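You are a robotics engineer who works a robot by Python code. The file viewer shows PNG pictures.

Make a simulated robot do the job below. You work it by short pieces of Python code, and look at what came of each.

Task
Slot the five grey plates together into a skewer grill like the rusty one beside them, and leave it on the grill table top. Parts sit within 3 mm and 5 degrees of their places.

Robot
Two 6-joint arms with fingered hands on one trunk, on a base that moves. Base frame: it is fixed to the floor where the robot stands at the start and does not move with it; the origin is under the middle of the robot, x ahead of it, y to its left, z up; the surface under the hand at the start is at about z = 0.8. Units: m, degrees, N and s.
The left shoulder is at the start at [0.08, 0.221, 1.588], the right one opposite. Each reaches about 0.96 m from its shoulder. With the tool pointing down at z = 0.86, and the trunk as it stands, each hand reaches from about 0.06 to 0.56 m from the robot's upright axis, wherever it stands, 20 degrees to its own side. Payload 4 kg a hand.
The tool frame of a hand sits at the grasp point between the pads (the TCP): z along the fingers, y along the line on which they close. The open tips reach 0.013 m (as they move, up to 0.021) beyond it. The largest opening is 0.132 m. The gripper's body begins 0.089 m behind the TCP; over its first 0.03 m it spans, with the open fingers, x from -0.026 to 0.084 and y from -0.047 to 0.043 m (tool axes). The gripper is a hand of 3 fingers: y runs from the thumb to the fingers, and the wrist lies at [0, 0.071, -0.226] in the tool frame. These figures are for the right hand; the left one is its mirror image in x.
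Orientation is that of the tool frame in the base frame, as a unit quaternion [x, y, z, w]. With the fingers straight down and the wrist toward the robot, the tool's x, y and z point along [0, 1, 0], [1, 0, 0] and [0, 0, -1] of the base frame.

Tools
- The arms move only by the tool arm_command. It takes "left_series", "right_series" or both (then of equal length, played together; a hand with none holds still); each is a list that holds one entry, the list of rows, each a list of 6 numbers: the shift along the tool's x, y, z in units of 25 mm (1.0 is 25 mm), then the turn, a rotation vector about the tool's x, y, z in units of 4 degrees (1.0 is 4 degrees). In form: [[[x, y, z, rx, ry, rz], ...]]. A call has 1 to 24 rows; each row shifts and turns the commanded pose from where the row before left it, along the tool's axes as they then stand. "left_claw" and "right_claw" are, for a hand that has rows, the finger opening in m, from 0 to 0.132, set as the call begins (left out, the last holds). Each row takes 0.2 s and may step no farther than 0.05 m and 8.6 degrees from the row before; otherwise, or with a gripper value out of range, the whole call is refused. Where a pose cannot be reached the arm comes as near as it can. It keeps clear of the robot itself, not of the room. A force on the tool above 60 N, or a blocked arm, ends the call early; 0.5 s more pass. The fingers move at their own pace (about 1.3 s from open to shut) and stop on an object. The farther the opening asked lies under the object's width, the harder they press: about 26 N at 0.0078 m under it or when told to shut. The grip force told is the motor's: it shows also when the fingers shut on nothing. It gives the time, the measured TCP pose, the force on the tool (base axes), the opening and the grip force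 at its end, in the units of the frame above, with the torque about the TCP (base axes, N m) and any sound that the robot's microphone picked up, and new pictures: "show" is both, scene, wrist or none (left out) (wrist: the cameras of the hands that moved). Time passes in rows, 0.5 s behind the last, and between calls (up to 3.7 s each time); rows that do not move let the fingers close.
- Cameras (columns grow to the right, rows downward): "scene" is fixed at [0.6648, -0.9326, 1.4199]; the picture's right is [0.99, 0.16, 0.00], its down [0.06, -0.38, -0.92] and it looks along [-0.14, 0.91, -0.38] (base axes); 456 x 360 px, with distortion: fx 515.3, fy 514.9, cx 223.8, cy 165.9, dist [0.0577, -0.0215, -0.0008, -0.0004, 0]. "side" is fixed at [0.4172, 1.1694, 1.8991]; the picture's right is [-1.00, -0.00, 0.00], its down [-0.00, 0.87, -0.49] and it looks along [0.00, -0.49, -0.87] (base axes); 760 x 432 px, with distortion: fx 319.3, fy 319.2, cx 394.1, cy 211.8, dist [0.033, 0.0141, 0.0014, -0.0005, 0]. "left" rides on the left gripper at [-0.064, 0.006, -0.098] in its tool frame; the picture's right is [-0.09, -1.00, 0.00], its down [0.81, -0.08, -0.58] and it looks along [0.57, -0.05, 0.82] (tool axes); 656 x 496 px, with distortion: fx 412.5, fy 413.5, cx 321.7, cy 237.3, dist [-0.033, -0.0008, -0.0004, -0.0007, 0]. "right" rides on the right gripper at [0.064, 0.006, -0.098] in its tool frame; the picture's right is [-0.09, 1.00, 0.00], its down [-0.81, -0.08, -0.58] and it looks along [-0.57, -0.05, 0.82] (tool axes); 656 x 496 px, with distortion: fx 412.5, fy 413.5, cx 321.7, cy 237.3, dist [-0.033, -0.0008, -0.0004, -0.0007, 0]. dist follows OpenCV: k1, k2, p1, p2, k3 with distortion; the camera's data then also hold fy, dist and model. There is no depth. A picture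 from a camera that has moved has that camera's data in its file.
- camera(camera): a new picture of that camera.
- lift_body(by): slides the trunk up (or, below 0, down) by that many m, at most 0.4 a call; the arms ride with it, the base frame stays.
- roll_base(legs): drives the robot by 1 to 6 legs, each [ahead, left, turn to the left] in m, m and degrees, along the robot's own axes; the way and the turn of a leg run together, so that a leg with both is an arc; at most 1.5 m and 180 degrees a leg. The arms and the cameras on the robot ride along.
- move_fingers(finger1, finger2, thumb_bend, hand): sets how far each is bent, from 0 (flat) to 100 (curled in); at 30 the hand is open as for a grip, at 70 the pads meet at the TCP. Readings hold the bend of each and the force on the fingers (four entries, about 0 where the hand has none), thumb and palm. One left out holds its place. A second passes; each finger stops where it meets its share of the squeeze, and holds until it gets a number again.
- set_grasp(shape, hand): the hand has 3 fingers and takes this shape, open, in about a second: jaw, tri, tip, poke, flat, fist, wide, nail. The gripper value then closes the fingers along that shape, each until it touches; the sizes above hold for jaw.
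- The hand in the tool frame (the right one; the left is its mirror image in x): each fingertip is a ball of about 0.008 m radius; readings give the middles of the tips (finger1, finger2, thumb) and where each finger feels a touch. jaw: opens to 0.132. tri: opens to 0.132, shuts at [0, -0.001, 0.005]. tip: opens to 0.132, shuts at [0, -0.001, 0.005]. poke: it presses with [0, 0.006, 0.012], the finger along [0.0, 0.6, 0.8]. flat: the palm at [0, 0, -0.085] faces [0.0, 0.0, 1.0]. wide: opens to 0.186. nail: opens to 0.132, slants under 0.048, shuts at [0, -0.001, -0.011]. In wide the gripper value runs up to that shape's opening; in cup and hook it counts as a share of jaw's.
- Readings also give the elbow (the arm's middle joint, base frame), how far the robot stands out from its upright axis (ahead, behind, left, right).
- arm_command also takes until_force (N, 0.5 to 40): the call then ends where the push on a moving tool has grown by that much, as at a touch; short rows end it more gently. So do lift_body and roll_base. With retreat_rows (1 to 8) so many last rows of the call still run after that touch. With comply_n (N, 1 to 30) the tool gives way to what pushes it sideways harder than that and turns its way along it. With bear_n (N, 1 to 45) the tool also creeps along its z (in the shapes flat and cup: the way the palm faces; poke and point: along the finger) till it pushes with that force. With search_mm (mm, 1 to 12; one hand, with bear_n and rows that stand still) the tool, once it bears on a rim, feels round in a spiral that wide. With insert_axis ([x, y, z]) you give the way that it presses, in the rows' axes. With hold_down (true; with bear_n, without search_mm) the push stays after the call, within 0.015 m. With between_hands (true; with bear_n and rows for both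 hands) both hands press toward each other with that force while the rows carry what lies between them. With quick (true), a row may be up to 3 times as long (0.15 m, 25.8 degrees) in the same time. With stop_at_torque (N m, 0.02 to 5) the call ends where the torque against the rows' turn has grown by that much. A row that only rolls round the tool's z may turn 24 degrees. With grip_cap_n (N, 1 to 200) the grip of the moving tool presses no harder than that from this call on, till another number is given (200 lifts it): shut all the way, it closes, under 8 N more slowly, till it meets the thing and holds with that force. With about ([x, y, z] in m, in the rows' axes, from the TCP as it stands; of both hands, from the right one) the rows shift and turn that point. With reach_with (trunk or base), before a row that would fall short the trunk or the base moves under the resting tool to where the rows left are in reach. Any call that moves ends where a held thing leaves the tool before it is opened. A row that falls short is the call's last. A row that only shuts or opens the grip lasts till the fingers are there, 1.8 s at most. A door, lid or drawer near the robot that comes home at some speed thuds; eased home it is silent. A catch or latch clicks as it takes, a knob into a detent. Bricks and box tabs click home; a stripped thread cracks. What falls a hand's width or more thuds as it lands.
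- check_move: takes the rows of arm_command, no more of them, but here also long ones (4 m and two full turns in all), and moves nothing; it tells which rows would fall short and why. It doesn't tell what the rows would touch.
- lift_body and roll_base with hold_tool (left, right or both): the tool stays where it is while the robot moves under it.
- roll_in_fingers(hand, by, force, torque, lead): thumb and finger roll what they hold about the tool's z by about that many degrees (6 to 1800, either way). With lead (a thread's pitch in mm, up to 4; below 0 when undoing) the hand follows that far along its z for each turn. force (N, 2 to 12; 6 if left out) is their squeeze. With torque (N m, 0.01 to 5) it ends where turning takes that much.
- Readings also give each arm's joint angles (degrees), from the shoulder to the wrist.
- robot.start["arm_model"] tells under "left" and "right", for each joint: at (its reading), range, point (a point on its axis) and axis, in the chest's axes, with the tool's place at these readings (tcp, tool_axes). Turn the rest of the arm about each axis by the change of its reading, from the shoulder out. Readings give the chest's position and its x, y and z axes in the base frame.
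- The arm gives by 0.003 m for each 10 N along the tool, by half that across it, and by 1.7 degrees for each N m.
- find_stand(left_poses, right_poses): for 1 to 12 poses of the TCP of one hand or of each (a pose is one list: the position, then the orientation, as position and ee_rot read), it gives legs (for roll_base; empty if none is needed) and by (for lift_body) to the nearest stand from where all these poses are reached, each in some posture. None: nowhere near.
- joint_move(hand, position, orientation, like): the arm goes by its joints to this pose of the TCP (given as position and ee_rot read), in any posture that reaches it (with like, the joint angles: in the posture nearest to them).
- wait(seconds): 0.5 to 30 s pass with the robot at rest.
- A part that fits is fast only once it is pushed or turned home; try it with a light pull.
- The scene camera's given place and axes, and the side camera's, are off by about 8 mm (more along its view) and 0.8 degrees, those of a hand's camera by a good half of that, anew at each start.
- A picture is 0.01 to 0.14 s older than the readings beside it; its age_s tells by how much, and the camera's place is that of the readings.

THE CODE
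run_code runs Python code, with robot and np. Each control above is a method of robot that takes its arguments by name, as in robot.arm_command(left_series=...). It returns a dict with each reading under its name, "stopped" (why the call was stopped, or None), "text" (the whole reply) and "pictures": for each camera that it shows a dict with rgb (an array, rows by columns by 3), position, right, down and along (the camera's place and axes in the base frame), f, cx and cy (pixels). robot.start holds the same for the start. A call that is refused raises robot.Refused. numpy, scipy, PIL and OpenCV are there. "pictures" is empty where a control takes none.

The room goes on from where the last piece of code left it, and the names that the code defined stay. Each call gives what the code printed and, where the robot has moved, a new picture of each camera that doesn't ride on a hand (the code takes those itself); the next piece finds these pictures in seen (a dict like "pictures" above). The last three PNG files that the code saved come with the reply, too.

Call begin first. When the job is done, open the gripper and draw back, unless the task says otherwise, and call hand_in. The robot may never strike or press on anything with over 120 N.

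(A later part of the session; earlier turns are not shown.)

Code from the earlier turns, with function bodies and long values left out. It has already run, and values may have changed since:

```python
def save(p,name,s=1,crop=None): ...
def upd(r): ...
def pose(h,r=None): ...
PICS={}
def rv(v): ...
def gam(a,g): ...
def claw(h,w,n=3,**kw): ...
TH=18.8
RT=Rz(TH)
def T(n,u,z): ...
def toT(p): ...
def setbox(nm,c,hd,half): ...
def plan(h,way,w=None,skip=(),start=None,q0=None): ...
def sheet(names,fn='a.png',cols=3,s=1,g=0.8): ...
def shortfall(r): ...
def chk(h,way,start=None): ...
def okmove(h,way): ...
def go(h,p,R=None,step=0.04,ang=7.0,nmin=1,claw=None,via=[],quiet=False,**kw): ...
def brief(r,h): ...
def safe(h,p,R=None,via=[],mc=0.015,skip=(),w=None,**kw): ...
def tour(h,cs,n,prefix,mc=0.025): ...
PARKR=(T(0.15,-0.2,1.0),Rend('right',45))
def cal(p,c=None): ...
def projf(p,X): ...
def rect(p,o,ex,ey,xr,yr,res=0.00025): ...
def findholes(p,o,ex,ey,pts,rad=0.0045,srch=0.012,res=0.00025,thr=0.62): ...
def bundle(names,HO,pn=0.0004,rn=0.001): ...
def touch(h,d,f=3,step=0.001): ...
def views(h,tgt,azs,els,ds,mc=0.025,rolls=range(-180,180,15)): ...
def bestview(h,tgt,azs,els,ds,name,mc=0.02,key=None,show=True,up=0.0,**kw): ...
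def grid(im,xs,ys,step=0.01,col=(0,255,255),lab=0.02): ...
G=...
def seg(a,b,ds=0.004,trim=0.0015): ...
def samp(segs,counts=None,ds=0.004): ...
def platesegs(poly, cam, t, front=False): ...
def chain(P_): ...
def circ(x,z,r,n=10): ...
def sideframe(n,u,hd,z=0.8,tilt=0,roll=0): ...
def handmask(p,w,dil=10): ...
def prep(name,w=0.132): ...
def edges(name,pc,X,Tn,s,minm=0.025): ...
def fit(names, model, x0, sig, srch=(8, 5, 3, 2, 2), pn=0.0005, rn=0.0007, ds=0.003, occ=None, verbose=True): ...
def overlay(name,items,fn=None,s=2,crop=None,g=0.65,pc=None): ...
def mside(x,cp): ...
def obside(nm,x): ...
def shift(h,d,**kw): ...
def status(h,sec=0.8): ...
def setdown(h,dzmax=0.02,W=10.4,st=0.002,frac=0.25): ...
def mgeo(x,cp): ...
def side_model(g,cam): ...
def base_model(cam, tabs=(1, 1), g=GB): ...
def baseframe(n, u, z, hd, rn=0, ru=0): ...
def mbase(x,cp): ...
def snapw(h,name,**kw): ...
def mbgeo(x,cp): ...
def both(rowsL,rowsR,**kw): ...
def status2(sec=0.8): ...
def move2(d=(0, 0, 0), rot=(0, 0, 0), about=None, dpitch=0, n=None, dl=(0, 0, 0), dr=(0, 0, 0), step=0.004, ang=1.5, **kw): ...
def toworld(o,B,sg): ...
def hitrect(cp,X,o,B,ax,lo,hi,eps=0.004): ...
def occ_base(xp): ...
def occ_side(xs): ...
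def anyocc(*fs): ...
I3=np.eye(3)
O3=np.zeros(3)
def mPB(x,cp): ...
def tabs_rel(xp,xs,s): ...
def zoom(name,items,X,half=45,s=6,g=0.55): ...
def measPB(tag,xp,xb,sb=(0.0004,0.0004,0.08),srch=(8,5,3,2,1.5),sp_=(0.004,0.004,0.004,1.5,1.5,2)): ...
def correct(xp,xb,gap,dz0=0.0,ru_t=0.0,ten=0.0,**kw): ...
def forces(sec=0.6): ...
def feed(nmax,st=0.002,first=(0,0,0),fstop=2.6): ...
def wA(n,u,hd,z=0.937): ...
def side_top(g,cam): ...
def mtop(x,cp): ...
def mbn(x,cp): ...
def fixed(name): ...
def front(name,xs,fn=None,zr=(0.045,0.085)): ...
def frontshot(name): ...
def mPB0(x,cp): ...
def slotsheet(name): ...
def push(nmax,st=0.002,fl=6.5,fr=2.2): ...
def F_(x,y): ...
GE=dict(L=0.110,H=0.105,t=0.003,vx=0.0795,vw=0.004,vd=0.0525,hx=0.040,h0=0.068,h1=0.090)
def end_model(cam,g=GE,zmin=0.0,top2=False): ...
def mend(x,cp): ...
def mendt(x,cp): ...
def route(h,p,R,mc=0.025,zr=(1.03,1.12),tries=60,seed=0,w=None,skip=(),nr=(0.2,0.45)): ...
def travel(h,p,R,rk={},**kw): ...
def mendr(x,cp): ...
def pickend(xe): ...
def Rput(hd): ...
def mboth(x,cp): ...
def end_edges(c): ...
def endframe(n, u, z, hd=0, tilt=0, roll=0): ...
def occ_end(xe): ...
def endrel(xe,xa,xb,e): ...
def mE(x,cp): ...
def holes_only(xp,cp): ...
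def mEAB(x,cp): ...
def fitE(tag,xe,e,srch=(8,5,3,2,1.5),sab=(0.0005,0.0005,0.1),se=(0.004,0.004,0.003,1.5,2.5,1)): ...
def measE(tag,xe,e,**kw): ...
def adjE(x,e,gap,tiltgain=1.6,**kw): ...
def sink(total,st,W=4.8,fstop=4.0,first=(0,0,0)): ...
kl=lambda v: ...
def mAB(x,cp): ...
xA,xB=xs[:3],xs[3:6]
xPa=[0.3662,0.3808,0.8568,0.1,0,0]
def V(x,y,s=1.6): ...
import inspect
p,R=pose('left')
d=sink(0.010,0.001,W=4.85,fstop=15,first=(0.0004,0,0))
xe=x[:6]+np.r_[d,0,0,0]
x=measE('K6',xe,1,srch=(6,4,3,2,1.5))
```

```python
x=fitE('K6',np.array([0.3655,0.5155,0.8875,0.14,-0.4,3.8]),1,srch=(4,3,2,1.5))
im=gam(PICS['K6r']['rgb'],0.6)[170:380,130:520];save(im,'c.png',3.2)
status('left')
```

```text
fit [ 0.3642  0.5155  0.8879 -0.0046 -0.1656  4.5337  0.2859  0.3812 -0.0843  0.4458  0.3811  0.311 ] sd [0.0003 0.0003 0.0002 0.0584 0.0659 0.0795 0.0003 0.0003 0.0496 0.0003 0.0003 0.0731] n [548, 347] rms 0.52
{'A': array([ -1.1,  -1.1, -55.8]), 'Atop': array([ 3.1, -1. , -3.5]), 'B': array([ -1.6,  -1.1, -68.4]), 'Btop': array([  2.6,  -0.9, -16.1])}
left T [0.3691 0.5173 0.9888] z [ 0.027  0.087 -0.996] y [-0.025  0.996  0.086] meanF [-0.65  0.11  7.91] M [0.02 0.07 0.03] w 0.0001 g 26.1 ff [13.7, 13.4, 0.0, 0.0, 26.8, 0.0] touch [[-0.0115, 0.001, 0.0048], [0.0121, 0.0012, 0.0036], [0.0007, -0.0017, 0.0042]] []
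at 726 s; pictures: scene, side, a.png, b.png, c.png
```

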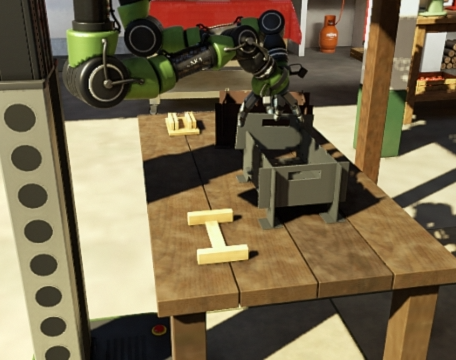

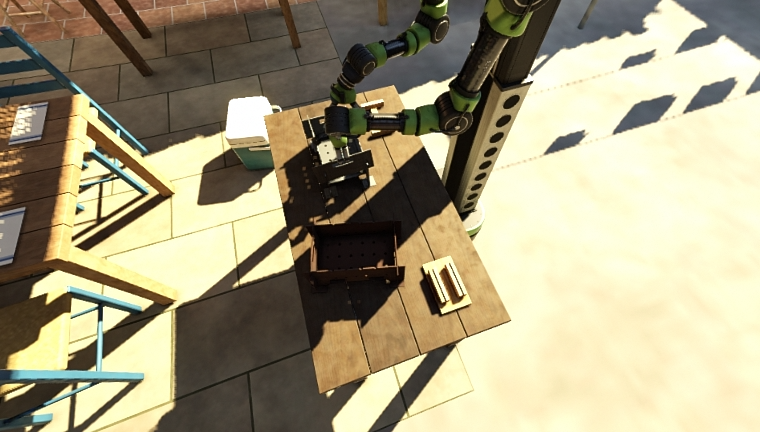

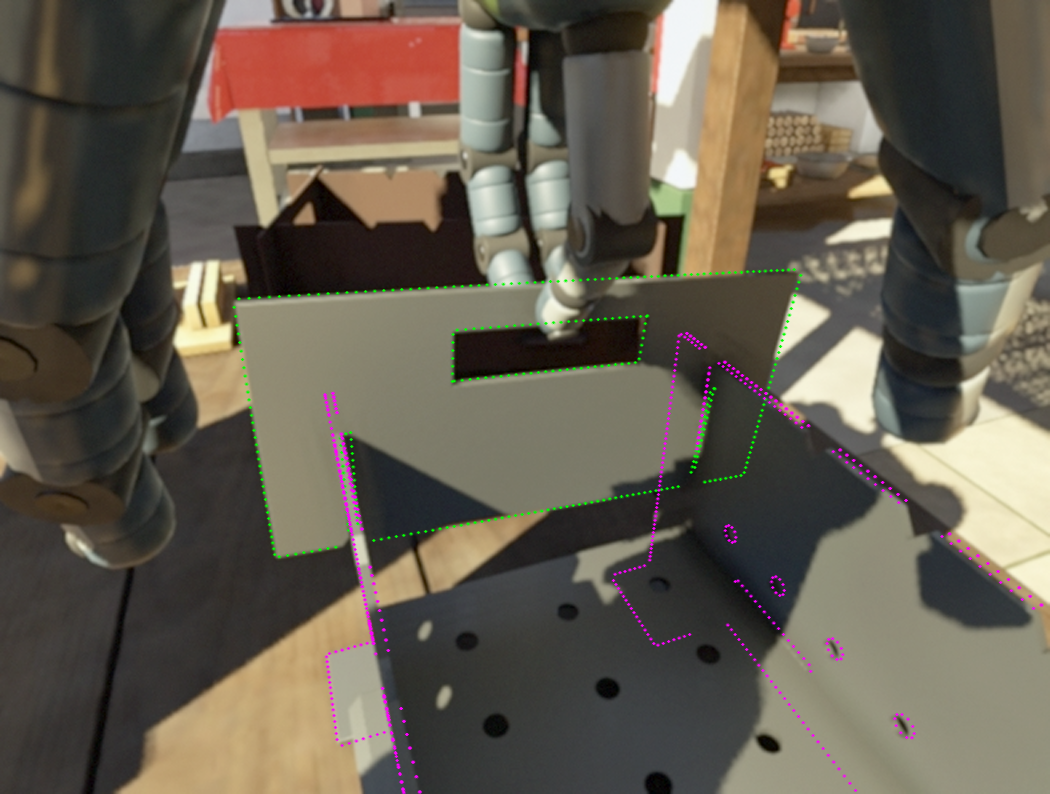

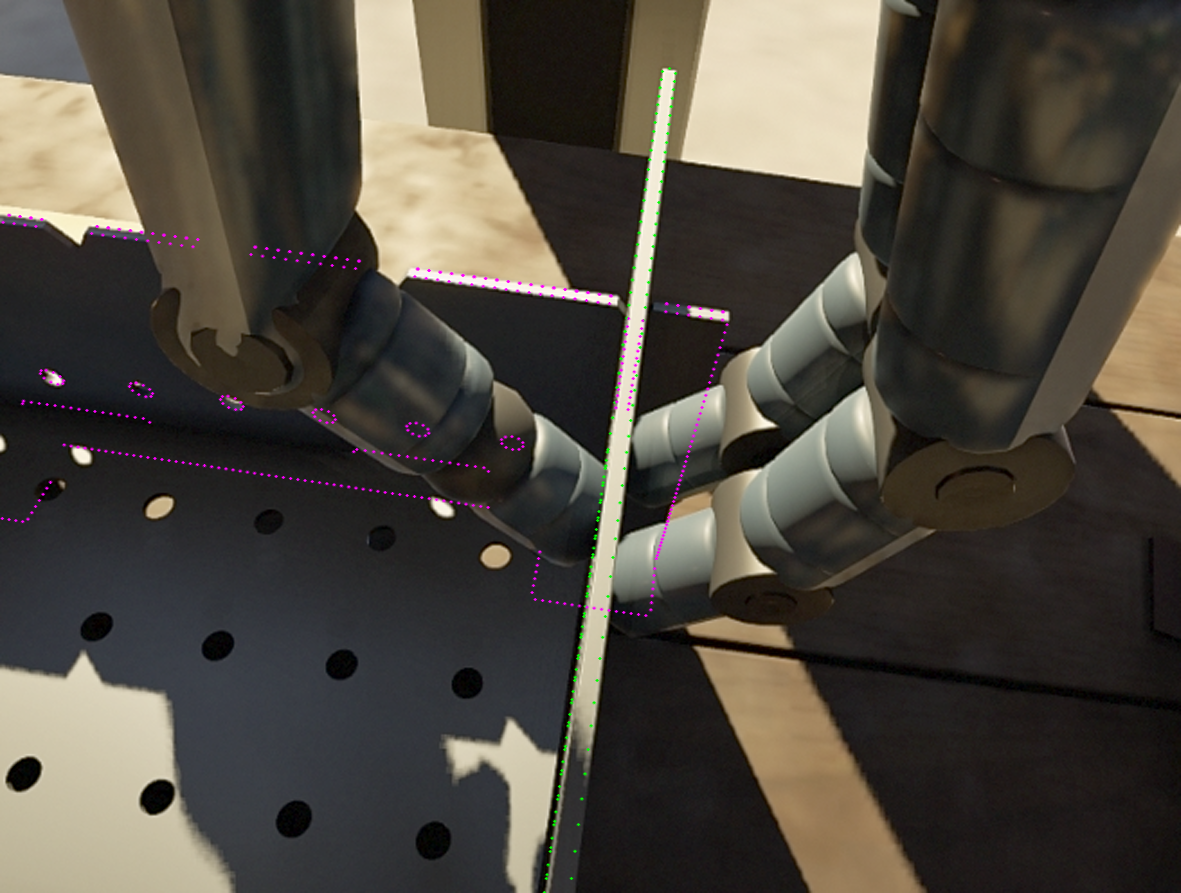

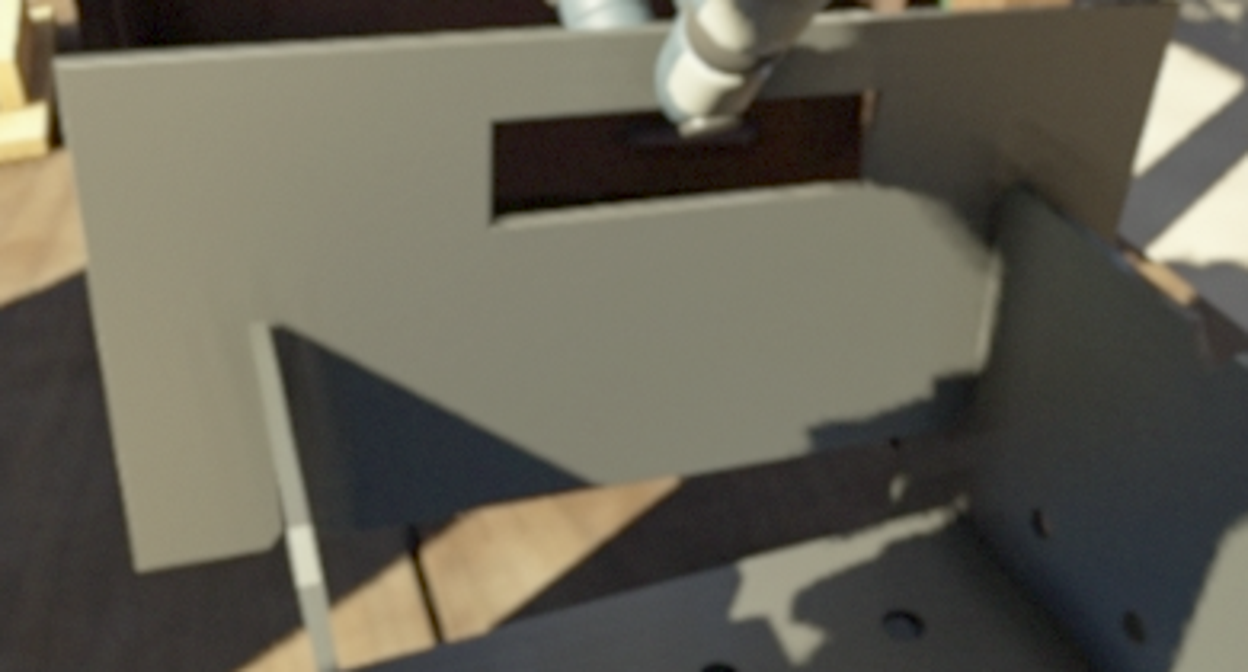

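```python
print(G);print(GE)
def nudge(d,dr=0,W=4.85,uf=9):
    p,R=pose('left')
    r=go('left',p+RT@np.array(d,float),rv(RT@np.radians([0,dr,0]))@R,step=0.002,ang=0.6,quiet=True,until_force=uf)
    st=r['stopped'];r=upd(robot.wait(seconds=0.5));F=np.array(r['left_mean force'])@RT;F[2]+=W
    print(toT(r['left_position']),F.round(1),(np.array(r['left_ft_torque'])@RT).round(2),st);return F,st
for i in range(5):
    F,st=nudge([-0.001,0,0],-0.5)
    if st or F[2]>20 or abs(F[0])>9: break
xe=x[:6].copy();xe[5]-=1.5
x=measE('K7',xe,1,srch=(8,6,4,3,2,1.5),se=(0.004,0.004,0.003,1.5,2.5,3))
```

```text
{'t': 0.003, 'L': 0.1597, 'H': 0.15, 'hz': 0.078, 'hs': 0.03325, 'hr': 0.0039, 'sx': 0.0648, 'sl': 0.0508, 'sz': 0.0573, 'sh': 0.004, 'vx': 0.1355, 'vw': 0.004, 'vz': 0.0975, 'az': 0.03, 'ax': 0.09, 'fx': 0.11, 'fw': 0.025, 'ft': 0.003}
{'L': 0.11, 'H': 0.105, 't': 0.003, 'vx': 0.0795, 'vw': 0.004, 'vd': 0.0525, 'hx': 0.04, 'h0': 0.068, 'h1': 0.09}
[0.3687 0.5175 0.9887] [ 3.5  0.  10.2] [ 0.04  0.07 -0.01] None
[0.366  0.5178 0.9855] [ 1.5 -0.1  5.3] [0.01 0.04 0.01] None
[0.3655 0.5176 0.9858] [-0.5  0.1  0.2] [0.08 0.04 0.01] None
[0.365  0.5165 0.9847] [-1.  -0.2 -0.2] [0.   0.01 0.02] None
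[0.3632 0.5174 0.9842] [-0.1 -0.5 -0.2] [0.02 0.05 0.01] None
fit [ 0.365   0.5154  0.8812 -0.1483 -0.6983  0.7045  0.2855  0.3811  0.0238  0.4459  0.381   0.234 ] sd [0.0003 0.0003 0.0002 0.0567 0.0646 0.1224 0.0003 0.0003 0.0482 0.0003 0.0003 0.0731] n [452, 351] rms 0.51
{'A': array([  0. ,  -1. , -67.8]), 'Atop': array([  0.7,  -0.4, -15.3]), 'B': array([ -0.8,  -1.3, -69.8]), 'Btop': array([ -0.2,  -0.7, -17.3])}
at 733 s; pictures: scene, side, a.png, b.png
```

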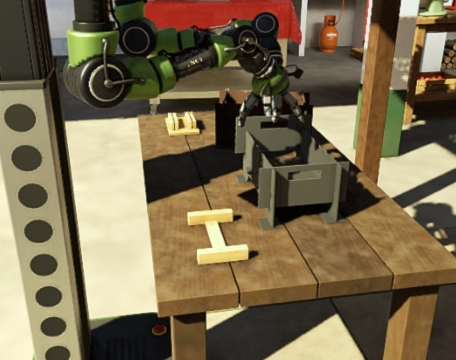

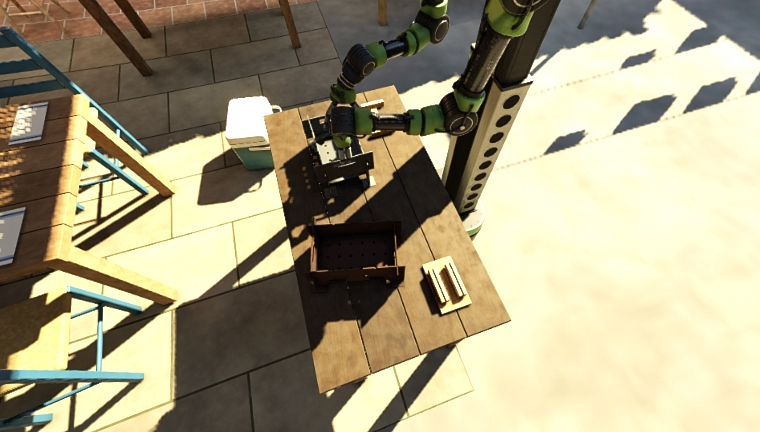

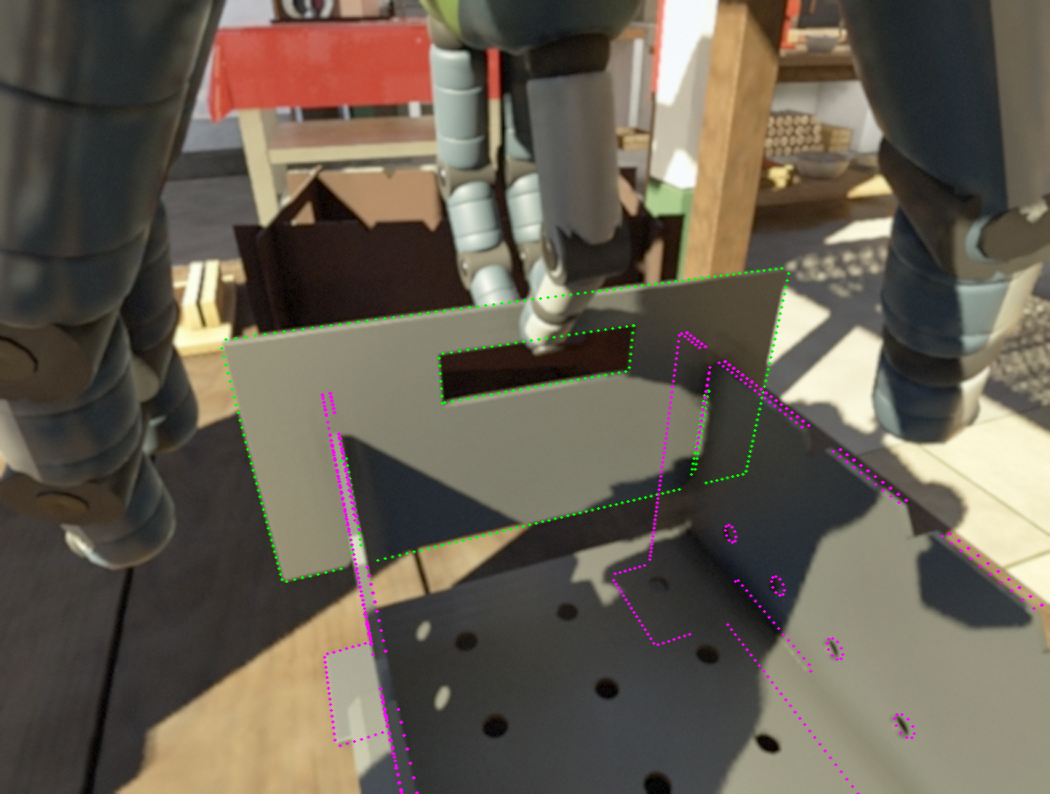

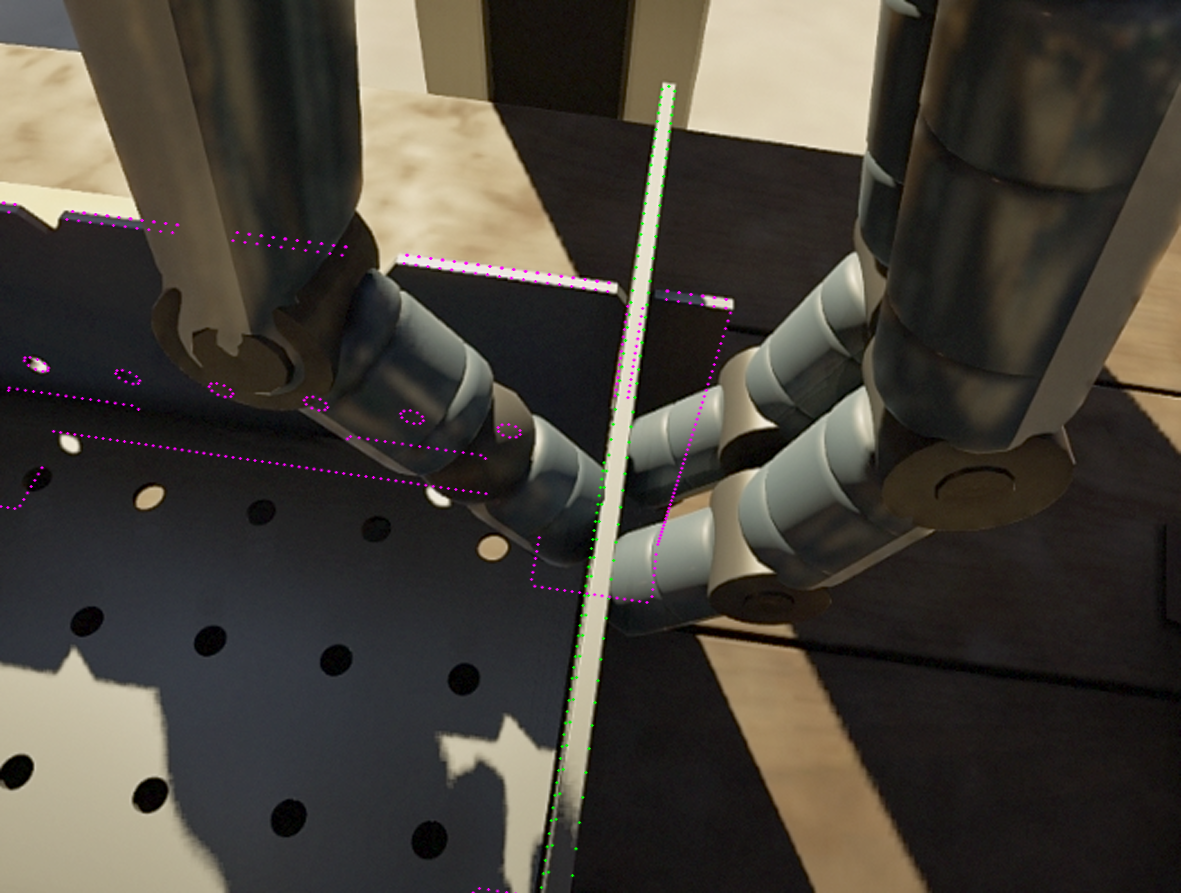

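```python
nudge([-0.0005,0,0],-0.5)
d=sink(0.027,0.003,W=4.85,fstop=8)
d2=sink(0.016,0.002,W=4.85,fstop=12)
xe=x[:6].copy();xe[5]=0;xe[2]=0.8455;xe[0]=0.3655
x=measE('K8',xe,1,srch=(6,4,3,2,1.5))
```

```text
[0.364  0.5176 0.9843] [-0.5  0.2  0.2] [-0.01  0.07 -0.01] None
3 [0.3635 0.517  0.9818] [-0.8  0.1  0.4] [0.01 0.11 0.04]
6 [0.3639 0.5172 0.9783] [-0.8 -0.3  0.5] [-0.02  0.05 -0.01]
9 [0.3631 0.518  0.9761] [-0.2 -0.7  0.3] [-0.01  0.06 -0.01]
12 [0.3637 0.5181 0.9719] [-0.2 -0.  -0.1] [-0.02 -0.   -0.03]
15 [0.3647 0.5163 0.9693] [-0.2  0.1  0.3] [0.   0.04 0.04]
18 [0.3632 0.5168 0.9665] [-0.8 -0.4  0.2] [-0.    0.02  0.05]
21 [0.3635 0.5176 0.9631] [-0.5 -1.   0.8] [-0.06  0.02  0.01]
24 [0.363  0.5173 0.9601] [-0.2 -0.1  0.1] [0.02 0.03 0.01]
27 [0.3627 0.5166 0.9573] [-0.5  0.4  0.4] [0.   0.   0.06]
2 [0.3639 0.5176 0.9569] [-0.5  0.1  0.1] [ 0.02 -0.01  0.01]
4 [0.3635 0.5184 0.9539] [-0.3 -0.3  0.4] [0.05 0.02 0.  ]
6 [0.3632 0.5174 0.954 ] [-0.4  0.   0.4] [0.06 0.02 0.  ]
8 [0.3635 0.5181 0.9485] [-0.6  0.1  0.3] [0.03 0.02 0.02]
10 [0.3634 0.5164 0.9476] [-1.4  0.2  0.5] [-0.04 -0.02  0.05]
12 [0.3629 0.5161 0.947 ] [-1.2 -0.5  5.4] [-0.03  0.04  0.03]
14 [0.3628 0.5161 0.9467] [-0.  -0.5 10. ] [0.   0.   0.04]
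16 [0.3636 0.5175 0.9472] [-2.4 -1.1 15.2] [-0.05  0.05  0.04]
fit [ 0.3652  0.5141  0.8454 -0.284  -0.6428 -0.1281  0.2855  0.3808 -0.0654  0.4458  0.3808  0.1353] sd [0.0003 0.0004 0.0002 0.0596 0.1611 0.0898 0.0003 0.0003 0.0505 0.0003 0.0003 0.0756] n [510, 224] rms 0.5
{'A': array([   0. ,   -1.8, -104.8]), 'Atop': array([ -0.1,  -1.2, -52.3]), 'B': array([  -0.8,   -2.5, -104.4]), 'Btop': array([ -0.9,  -2. , -51.9])}
at 756 s; pictures: scene, side, a.png, b.png
```

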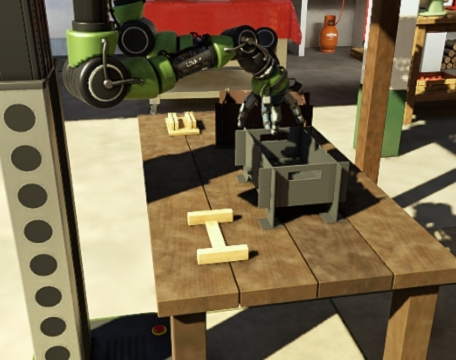

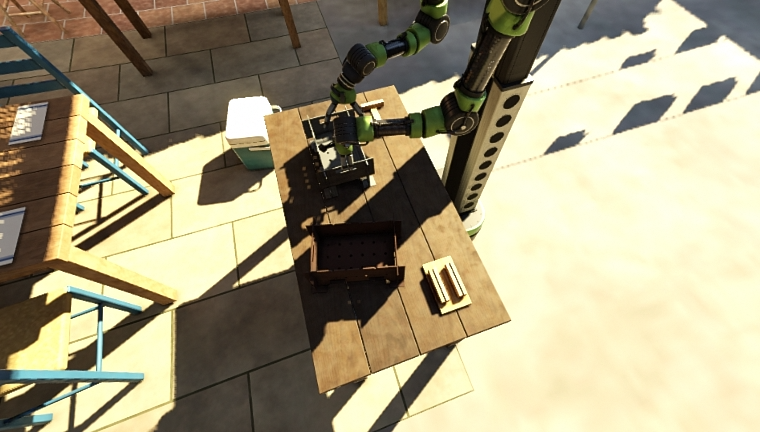

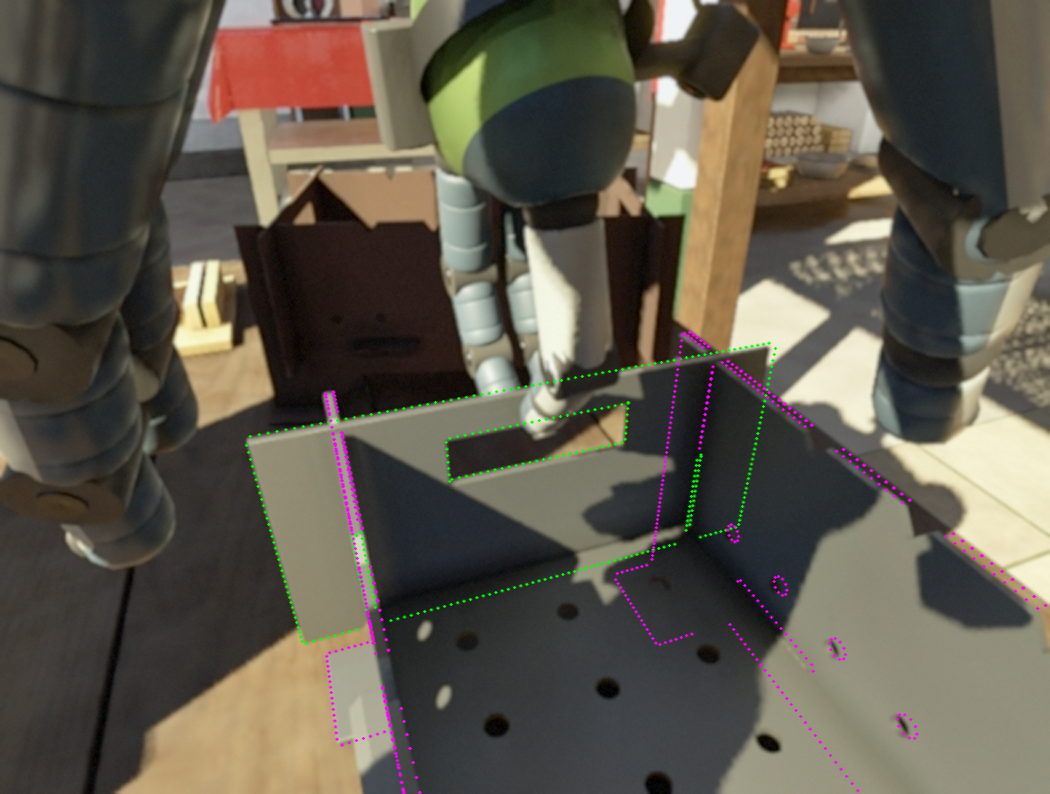

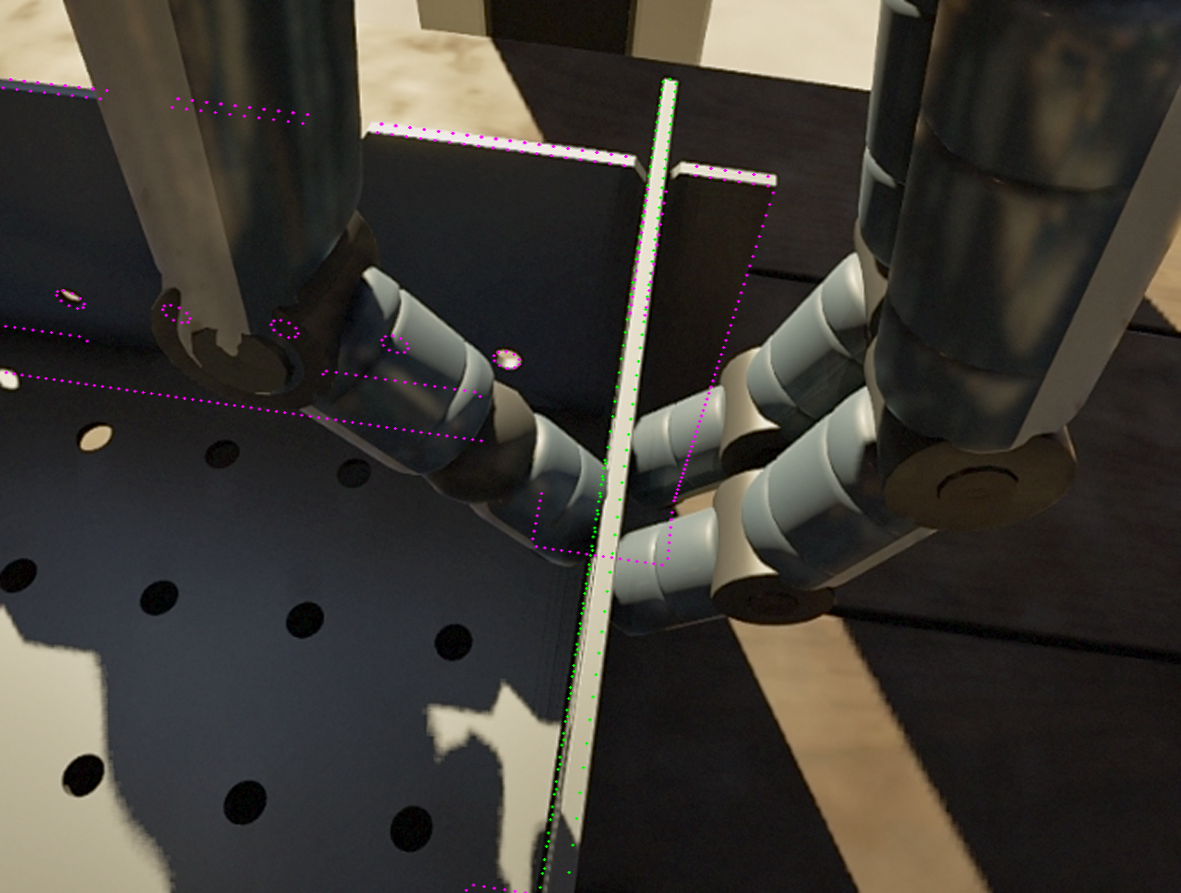

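```python
shift('left',[0.0005,0,0.0035],step=0.002);status('left')
claw('left',0.012,4);status('left',0.5)
claw('left',0.04,4);status('left',0.5)
r=shift('left',[0,0,0.07],step=0.01,until_force=6);status('left',0.5)
setbox('E2',T(0.366,0.5164,0.8975),TH,(0.111,0.002,0.053))
claw('left',0.13,6)
snapw('right','L1r');snapw('left','L1l')
```

```text
left T [0.3635 0.5176 0.9477] z [ 0.08   0.085 -0.993] y [-0.03   0.996  0.083] meanF [-0.66 -0.36  2.37] M [-0.   -0.03  0.04] w 0.0004 g 25.8 ff [14.1, 12.0, 0.0, 0.0, 26.5, 0.0] touch [[-0.011, 0.0009, 0.0041], [0.0122, 0.0009, 0.0044], [-0.0002, -0.0016, 0.0037]] []
left T [0.3627 0.5176 0.9477] z [ 0.08   0.085 -0.993] y [-0.03   0.996  0.083] meanF [-0.31 -0.15  0.01] M [-0.   -0.01  0.03] w 0.0129 g 0.1 ff [0.0, 0.0, 0.0, 0.0, 0.1, 0.0] touch None []
left T [0.3627 0.5176 0.9477] z [ 0.08   0.085 -0.993] y [-0.03   0.996  0.083] meanF [-0.07  0.54  0.38] M [-0.   -0.01  0.01] w 0.0403 g 0.1 ff [0.0, 0.0, 0.1, 0.0, 0.0, 0.1] touch None []
left T [0.3625 0.516  1.0167] z [ 0.08   0.085 -0.993] y [-0.03   0.996  0.083] meanF [ 0.06  0.32 -0.02] M [-0.02 -0.02  0.01] w 0.0403 g 0.0 ff [0.0, 0.1, 0.0, 0.1, 0.0, 0.0] touch None []
at 769 s; pictures: scene, side, L1r.png, L1l.png
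```

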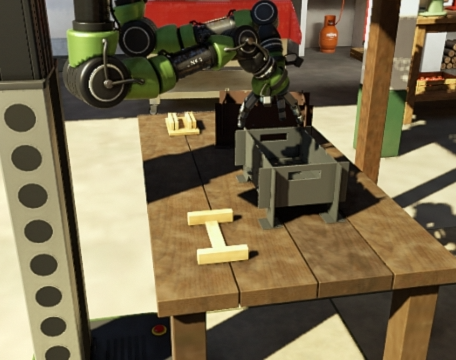

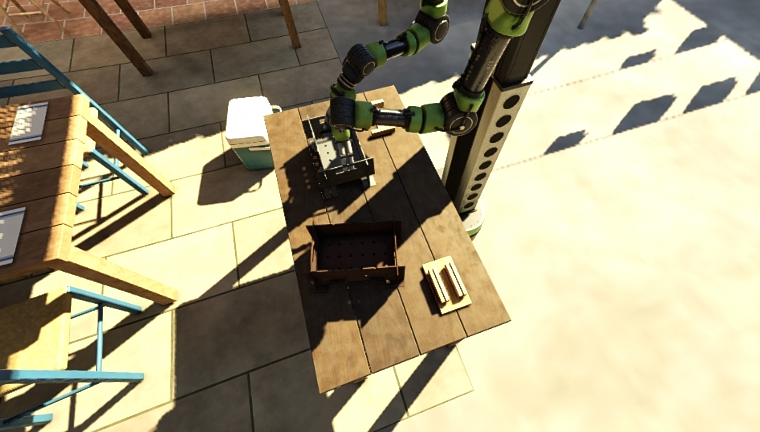

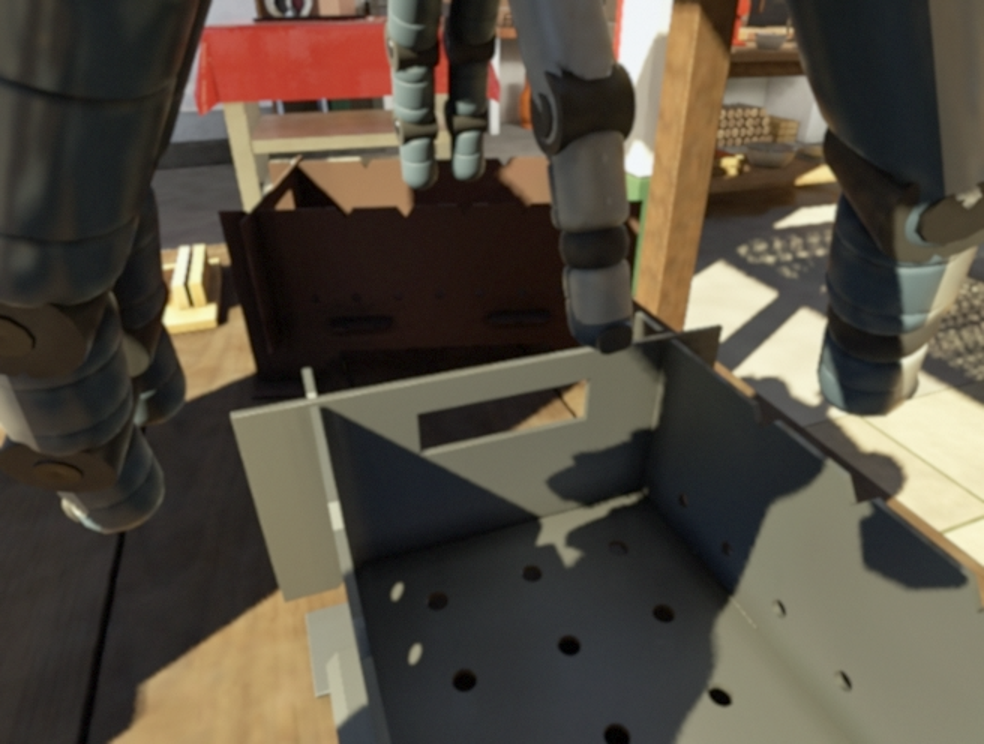

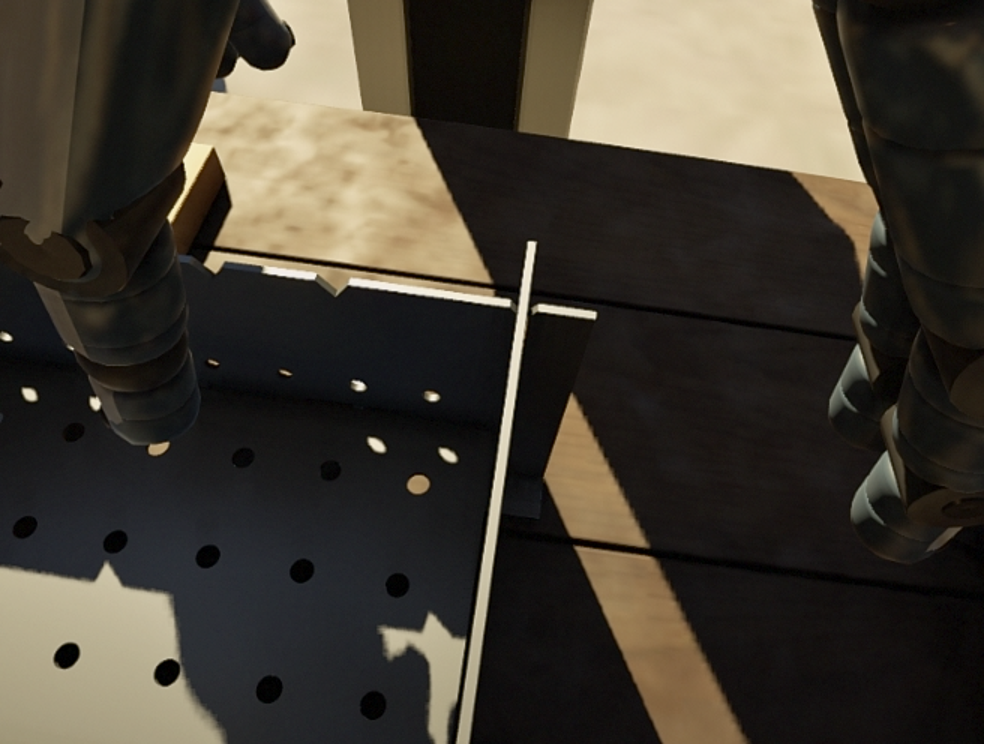

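```python
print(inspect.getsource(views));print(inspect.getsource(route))
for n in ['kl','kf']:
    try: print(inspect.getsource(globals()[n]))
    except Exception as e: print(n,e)
p,R=pose('left');safe('left',p+[0,0,0.09],quiet=True)
p,R=pose('right');safe('right',p+[0,0,0.06],quiet=True)
r=travel('right',*PARKR);print(r['stopped']);status('right',0.5);status('left',0.5)
snapw('left','L2l')
```

```text
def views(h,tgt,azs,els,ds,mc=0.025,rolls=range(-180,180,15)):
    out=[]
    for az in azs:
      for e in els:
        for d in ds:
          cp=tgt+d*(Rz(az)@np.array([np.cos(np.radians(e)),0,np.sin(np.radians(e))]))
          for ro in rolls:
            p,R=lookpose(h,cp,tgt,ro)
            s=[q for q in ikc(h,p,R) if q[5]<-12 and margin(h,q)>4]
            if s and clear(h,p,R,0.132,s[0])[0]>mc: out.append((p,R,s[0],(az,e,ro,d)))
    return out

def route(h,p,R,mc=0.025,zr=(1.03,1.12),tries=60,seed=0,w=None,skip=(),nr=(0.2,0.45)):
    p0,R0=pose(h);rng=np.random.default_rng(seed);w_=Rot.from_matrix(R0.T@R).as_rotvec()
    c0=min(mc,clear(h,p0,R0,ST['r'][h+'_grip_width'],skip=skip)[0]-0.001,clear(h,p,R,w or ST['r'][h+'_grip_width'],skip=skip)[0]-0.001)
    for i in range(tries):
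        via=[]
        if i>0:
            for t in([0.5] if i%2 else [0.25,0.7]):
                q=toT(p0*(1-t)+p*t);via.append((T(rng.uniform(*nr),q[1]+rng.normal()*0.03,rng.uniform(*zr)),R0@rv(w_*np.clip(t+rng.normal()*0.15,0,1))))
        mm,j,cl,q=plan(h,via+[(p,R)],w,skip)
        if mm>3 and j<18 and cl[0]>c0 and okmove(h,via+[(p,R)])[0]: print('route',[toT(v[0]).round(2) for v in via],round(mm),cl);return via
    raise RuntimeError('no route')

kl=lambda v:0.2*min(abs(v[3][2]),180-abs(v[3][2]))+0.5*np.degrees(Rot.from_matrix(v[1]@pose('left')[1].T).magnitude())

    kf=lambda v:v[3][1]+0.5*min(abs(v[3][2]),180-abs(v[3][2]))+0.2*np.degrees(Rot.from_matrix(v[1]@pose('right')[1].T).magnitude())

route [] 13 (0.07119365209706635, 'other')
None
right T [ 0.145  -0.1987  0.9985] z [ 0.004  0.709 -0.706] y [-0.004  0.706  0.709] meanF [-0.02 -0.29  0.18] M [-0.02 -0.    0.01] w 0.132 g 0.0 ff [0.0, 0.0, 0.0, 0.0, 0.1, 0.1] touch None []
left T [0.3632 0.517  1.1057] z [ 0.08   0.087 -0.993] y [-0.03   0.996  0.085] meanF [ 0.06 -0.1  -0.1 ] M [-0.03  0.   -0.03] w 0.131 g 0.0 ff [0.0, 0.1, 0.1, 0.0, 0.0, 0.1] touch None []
at 776 s; pictures: scene, side, L2l.png
```

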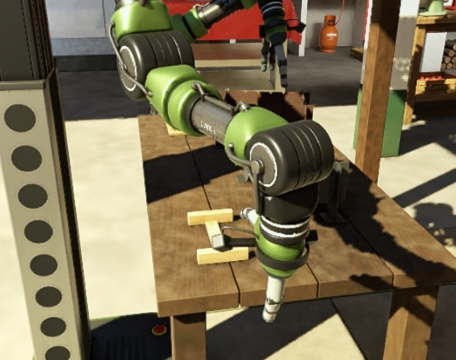

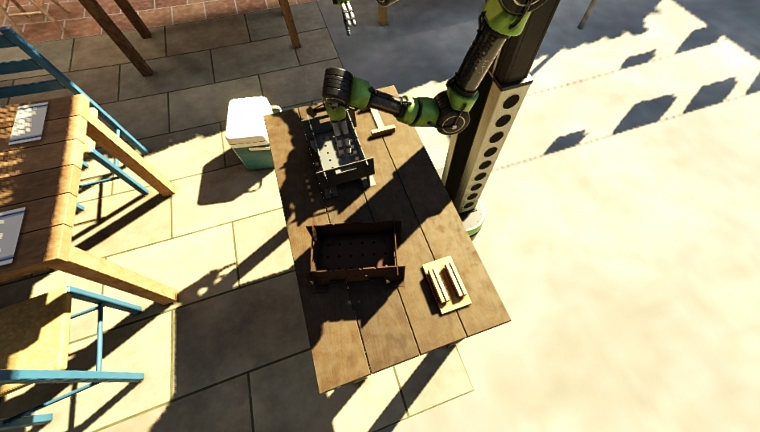

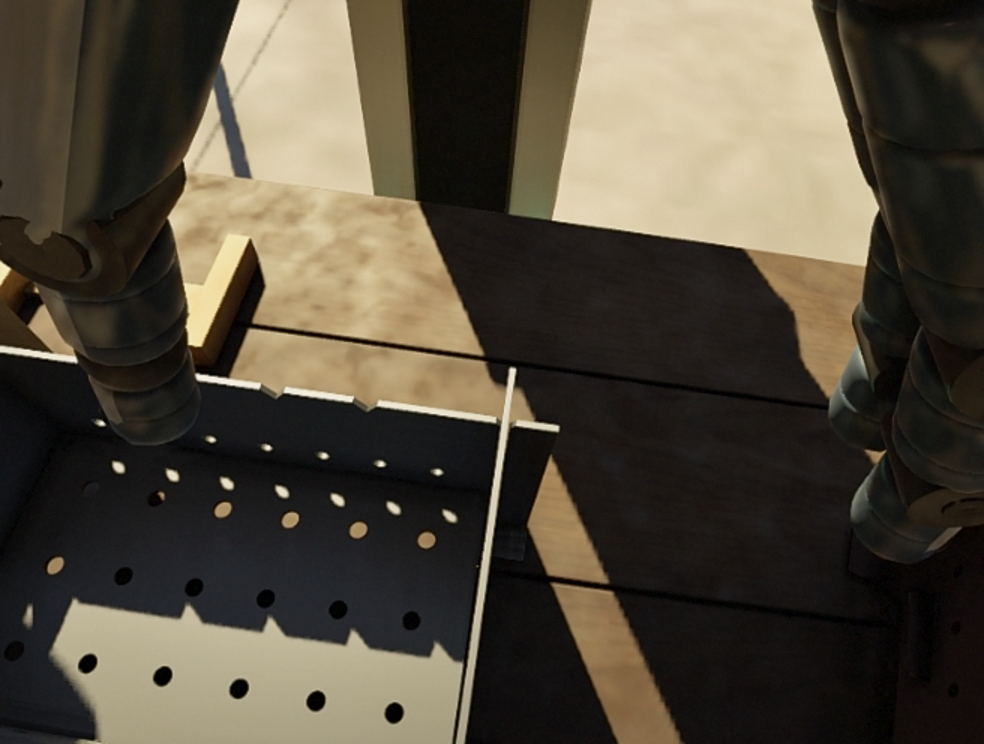

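```python
tg=T(0.366,0.381,0.89)
a=bestview('left',tg,[TH+d for d in(-30,0,30,90,150,180,210)],[80,88],[0.36,0.40],'V1',mc=0.04,key=kl)
b=bestview('left',tg,[TH+d for d in(150,165,180,195)],[35,45],[0.36,0.40],'V2',mc=0.04,key=kl)
status('left',0.5)
```

```text
V1 (18.8, 80, -180, 0.4)
V2 (213.8, 45, 15, 0.4)
left T [0.1755 0.331  1.0945] z [ 0.978  0.101 -0.183] y [-0.048  0.961  0.274] meanF [ 0.08 -0.16 -0.08] M [-0.01 -0.01  0.  ] w 0.131 g 0.0 ff [0.0, 0.0, 0.0, 0.0, 0.0, 0.0] touch None []
at 782 s; pictures: scene, side, V1.png, V2.png
```

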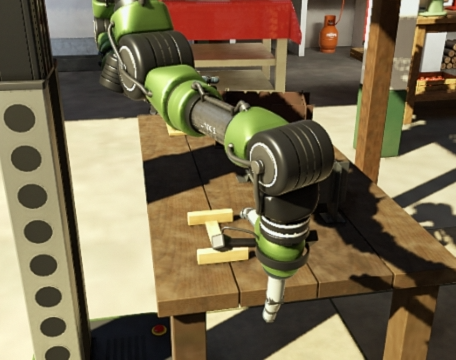

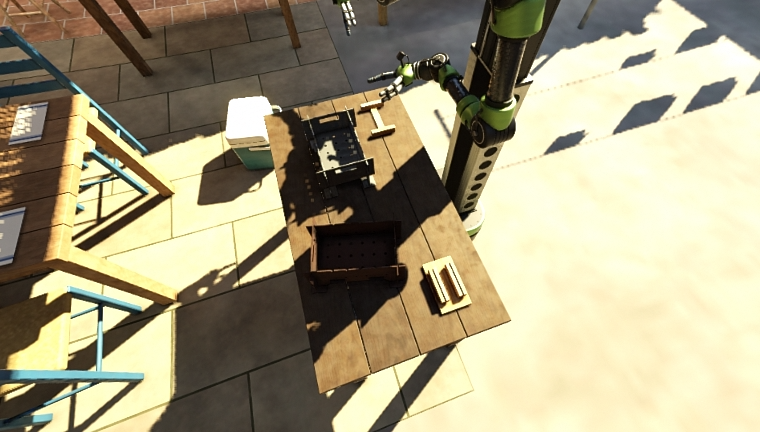

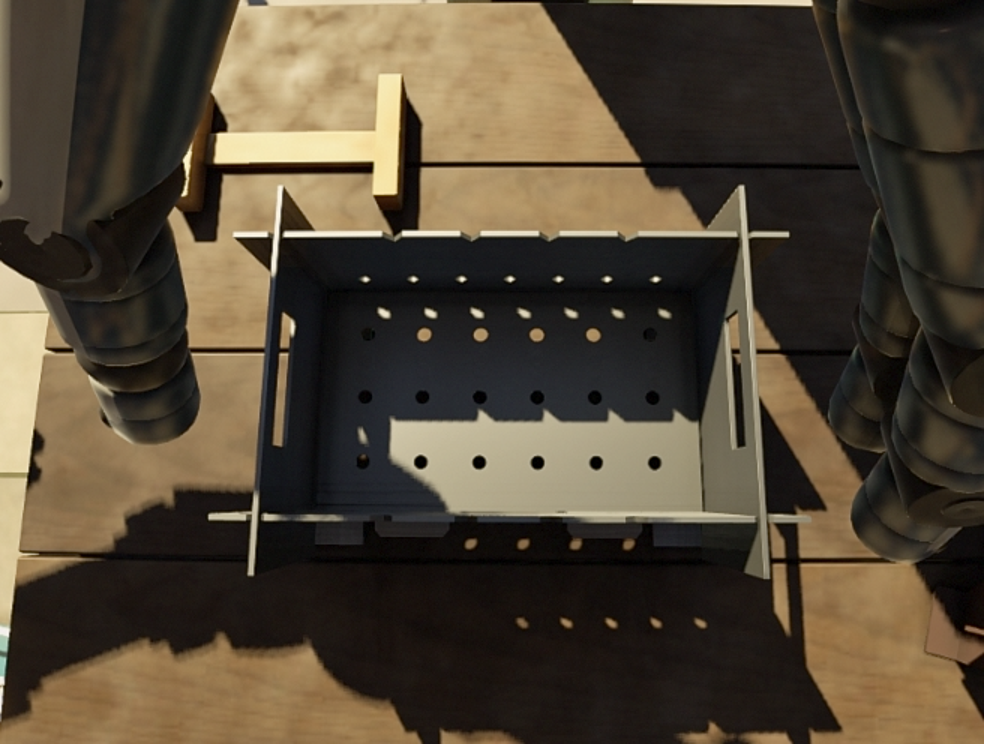

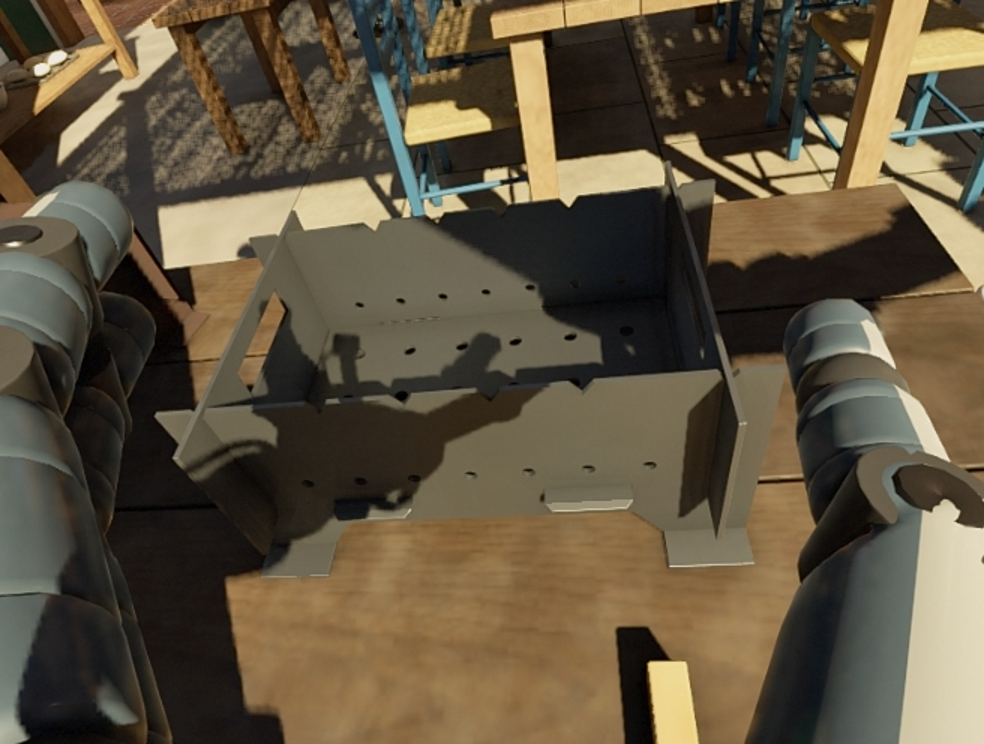

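```python
def mAll(x,cp):
    return O3,I3,mboth(x[0:6],cp)[2]+toworld(*mE(x[6:12],cp))+toworld(*mE(x[12:18],cp))+holes_only(x[18:24],cp)
e1=np.array([0.3655,0.2455,0.845,0,0,0]);e2=np.array([0.3655,0.5164,0.845,0,0,0]);bp=np.array([0.3657,0.381,0.8568,0,0,0])
x0=np.r_[0.2857,0.381,0,0.4456,0.381,0.1,e1,e2,bp]
sg=np.r_[[0.003,0.003,1]*2,[0.003,0.003,0.003,1,1.5,1]*2,0.003,0.003,0.003,1,1,1]
xf=fit(['V1','V2','L2l'],mAll,x0,sg,srch=(4,3,2,1.5),occ=anyocc(occ_base(xPa),occ_side(xA),occ_side(xB),occ_end(e1),occ_end(e2)),pn=0.0007,rn=0.001)
print('A',xf[:3].round(4),'B',xf[3:6].round(4),'gap',(xf[3]-xf[0]).round(4))
print('E1',xf[6:12].round(4),endrel(xf[6:12],xf[:3],xf[3:6],-1))
print('E2',xf[12:18].round(4),endrel(xf[12:18],xf[:3],xf[3:6],1))
print('base',xf[18:].round(4),'rel mid mm',((xf[18:20]-(xf[:2]+xf[3:5])/2)*1000).round(1))
overlay('V1',[(mAll,xf)],'a.png',s=2.4,crop=(110,100,580,410));overlay('V2',[(mAll,xf)],'b.png',s=2.4,crop=(80,90,560,400))
c=bestview('left',T(0.42,0.85,0.89),[TH+d for d in(-120,-90,-60,-30,0,180,210)],[55,70],[0.38,0.42],'V3',mc=0.04,key=kl)
```

```text
fit [ 0.2861  0.3812  0.1484  0.4457  0.3811  0.2051  0.3664  0.2463  0.8447 -0.098   0.0562 -0.1535  0.3655  0.5156  0.8454 -0.068  -0.0424 -0.0833
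  0.3663  0.3811  0.8559  0.0892  0.1199  0.8727] sd [0.0004 0.0004 0.0415 0.0004 0.0005 0.0458 0.0005 0.0005 0.0004 0.0651 0.0979 0.1546 0.0004 0.0005 0.0002 0.0605 0.1154 0.1093 0.0004 0.0004 0.0002
 0.0554 0.1261 0.2353] n [1402, 1193, 664] rms 0.42
A [0.2861 0.3812 0.1484] B [0.4457 0.3811 0.2051] gap 0.1596
E1 [ 0.3664  0.2463  0.8447 -0.098   0.0562 -0.1535] {'A': array([   0.4,    0.7, -105.6]), 'Atop': array([  0.3,   0.7, -53.1]), 'B': array([  -0.3,    0.6, -105.1]), 'Btop': array([ -0.4,   0.5, -52.6])}
E2 [ 0.3655  0.5156  0.8454 -0.068  -0.0424 -0.0833] {'A': array([   0.3,   -1.1, -104.7]), 'Atop': array([  0.2,  -1. , -52.2]), 'B': array([  -0.2,   -1.1, -104.5]), 'Btop': array([ -0.3,  -1.1, -52. ])}
base [0.3663 0.3811 0.8559 0.0892 0.1199 0.8727] rel mid mm [ 0.4 -0. ]
V3 (-101.2, 55, 30, 0.38)
at 786 s; pictures: scene, side, a.png, b.png, V3.png
```

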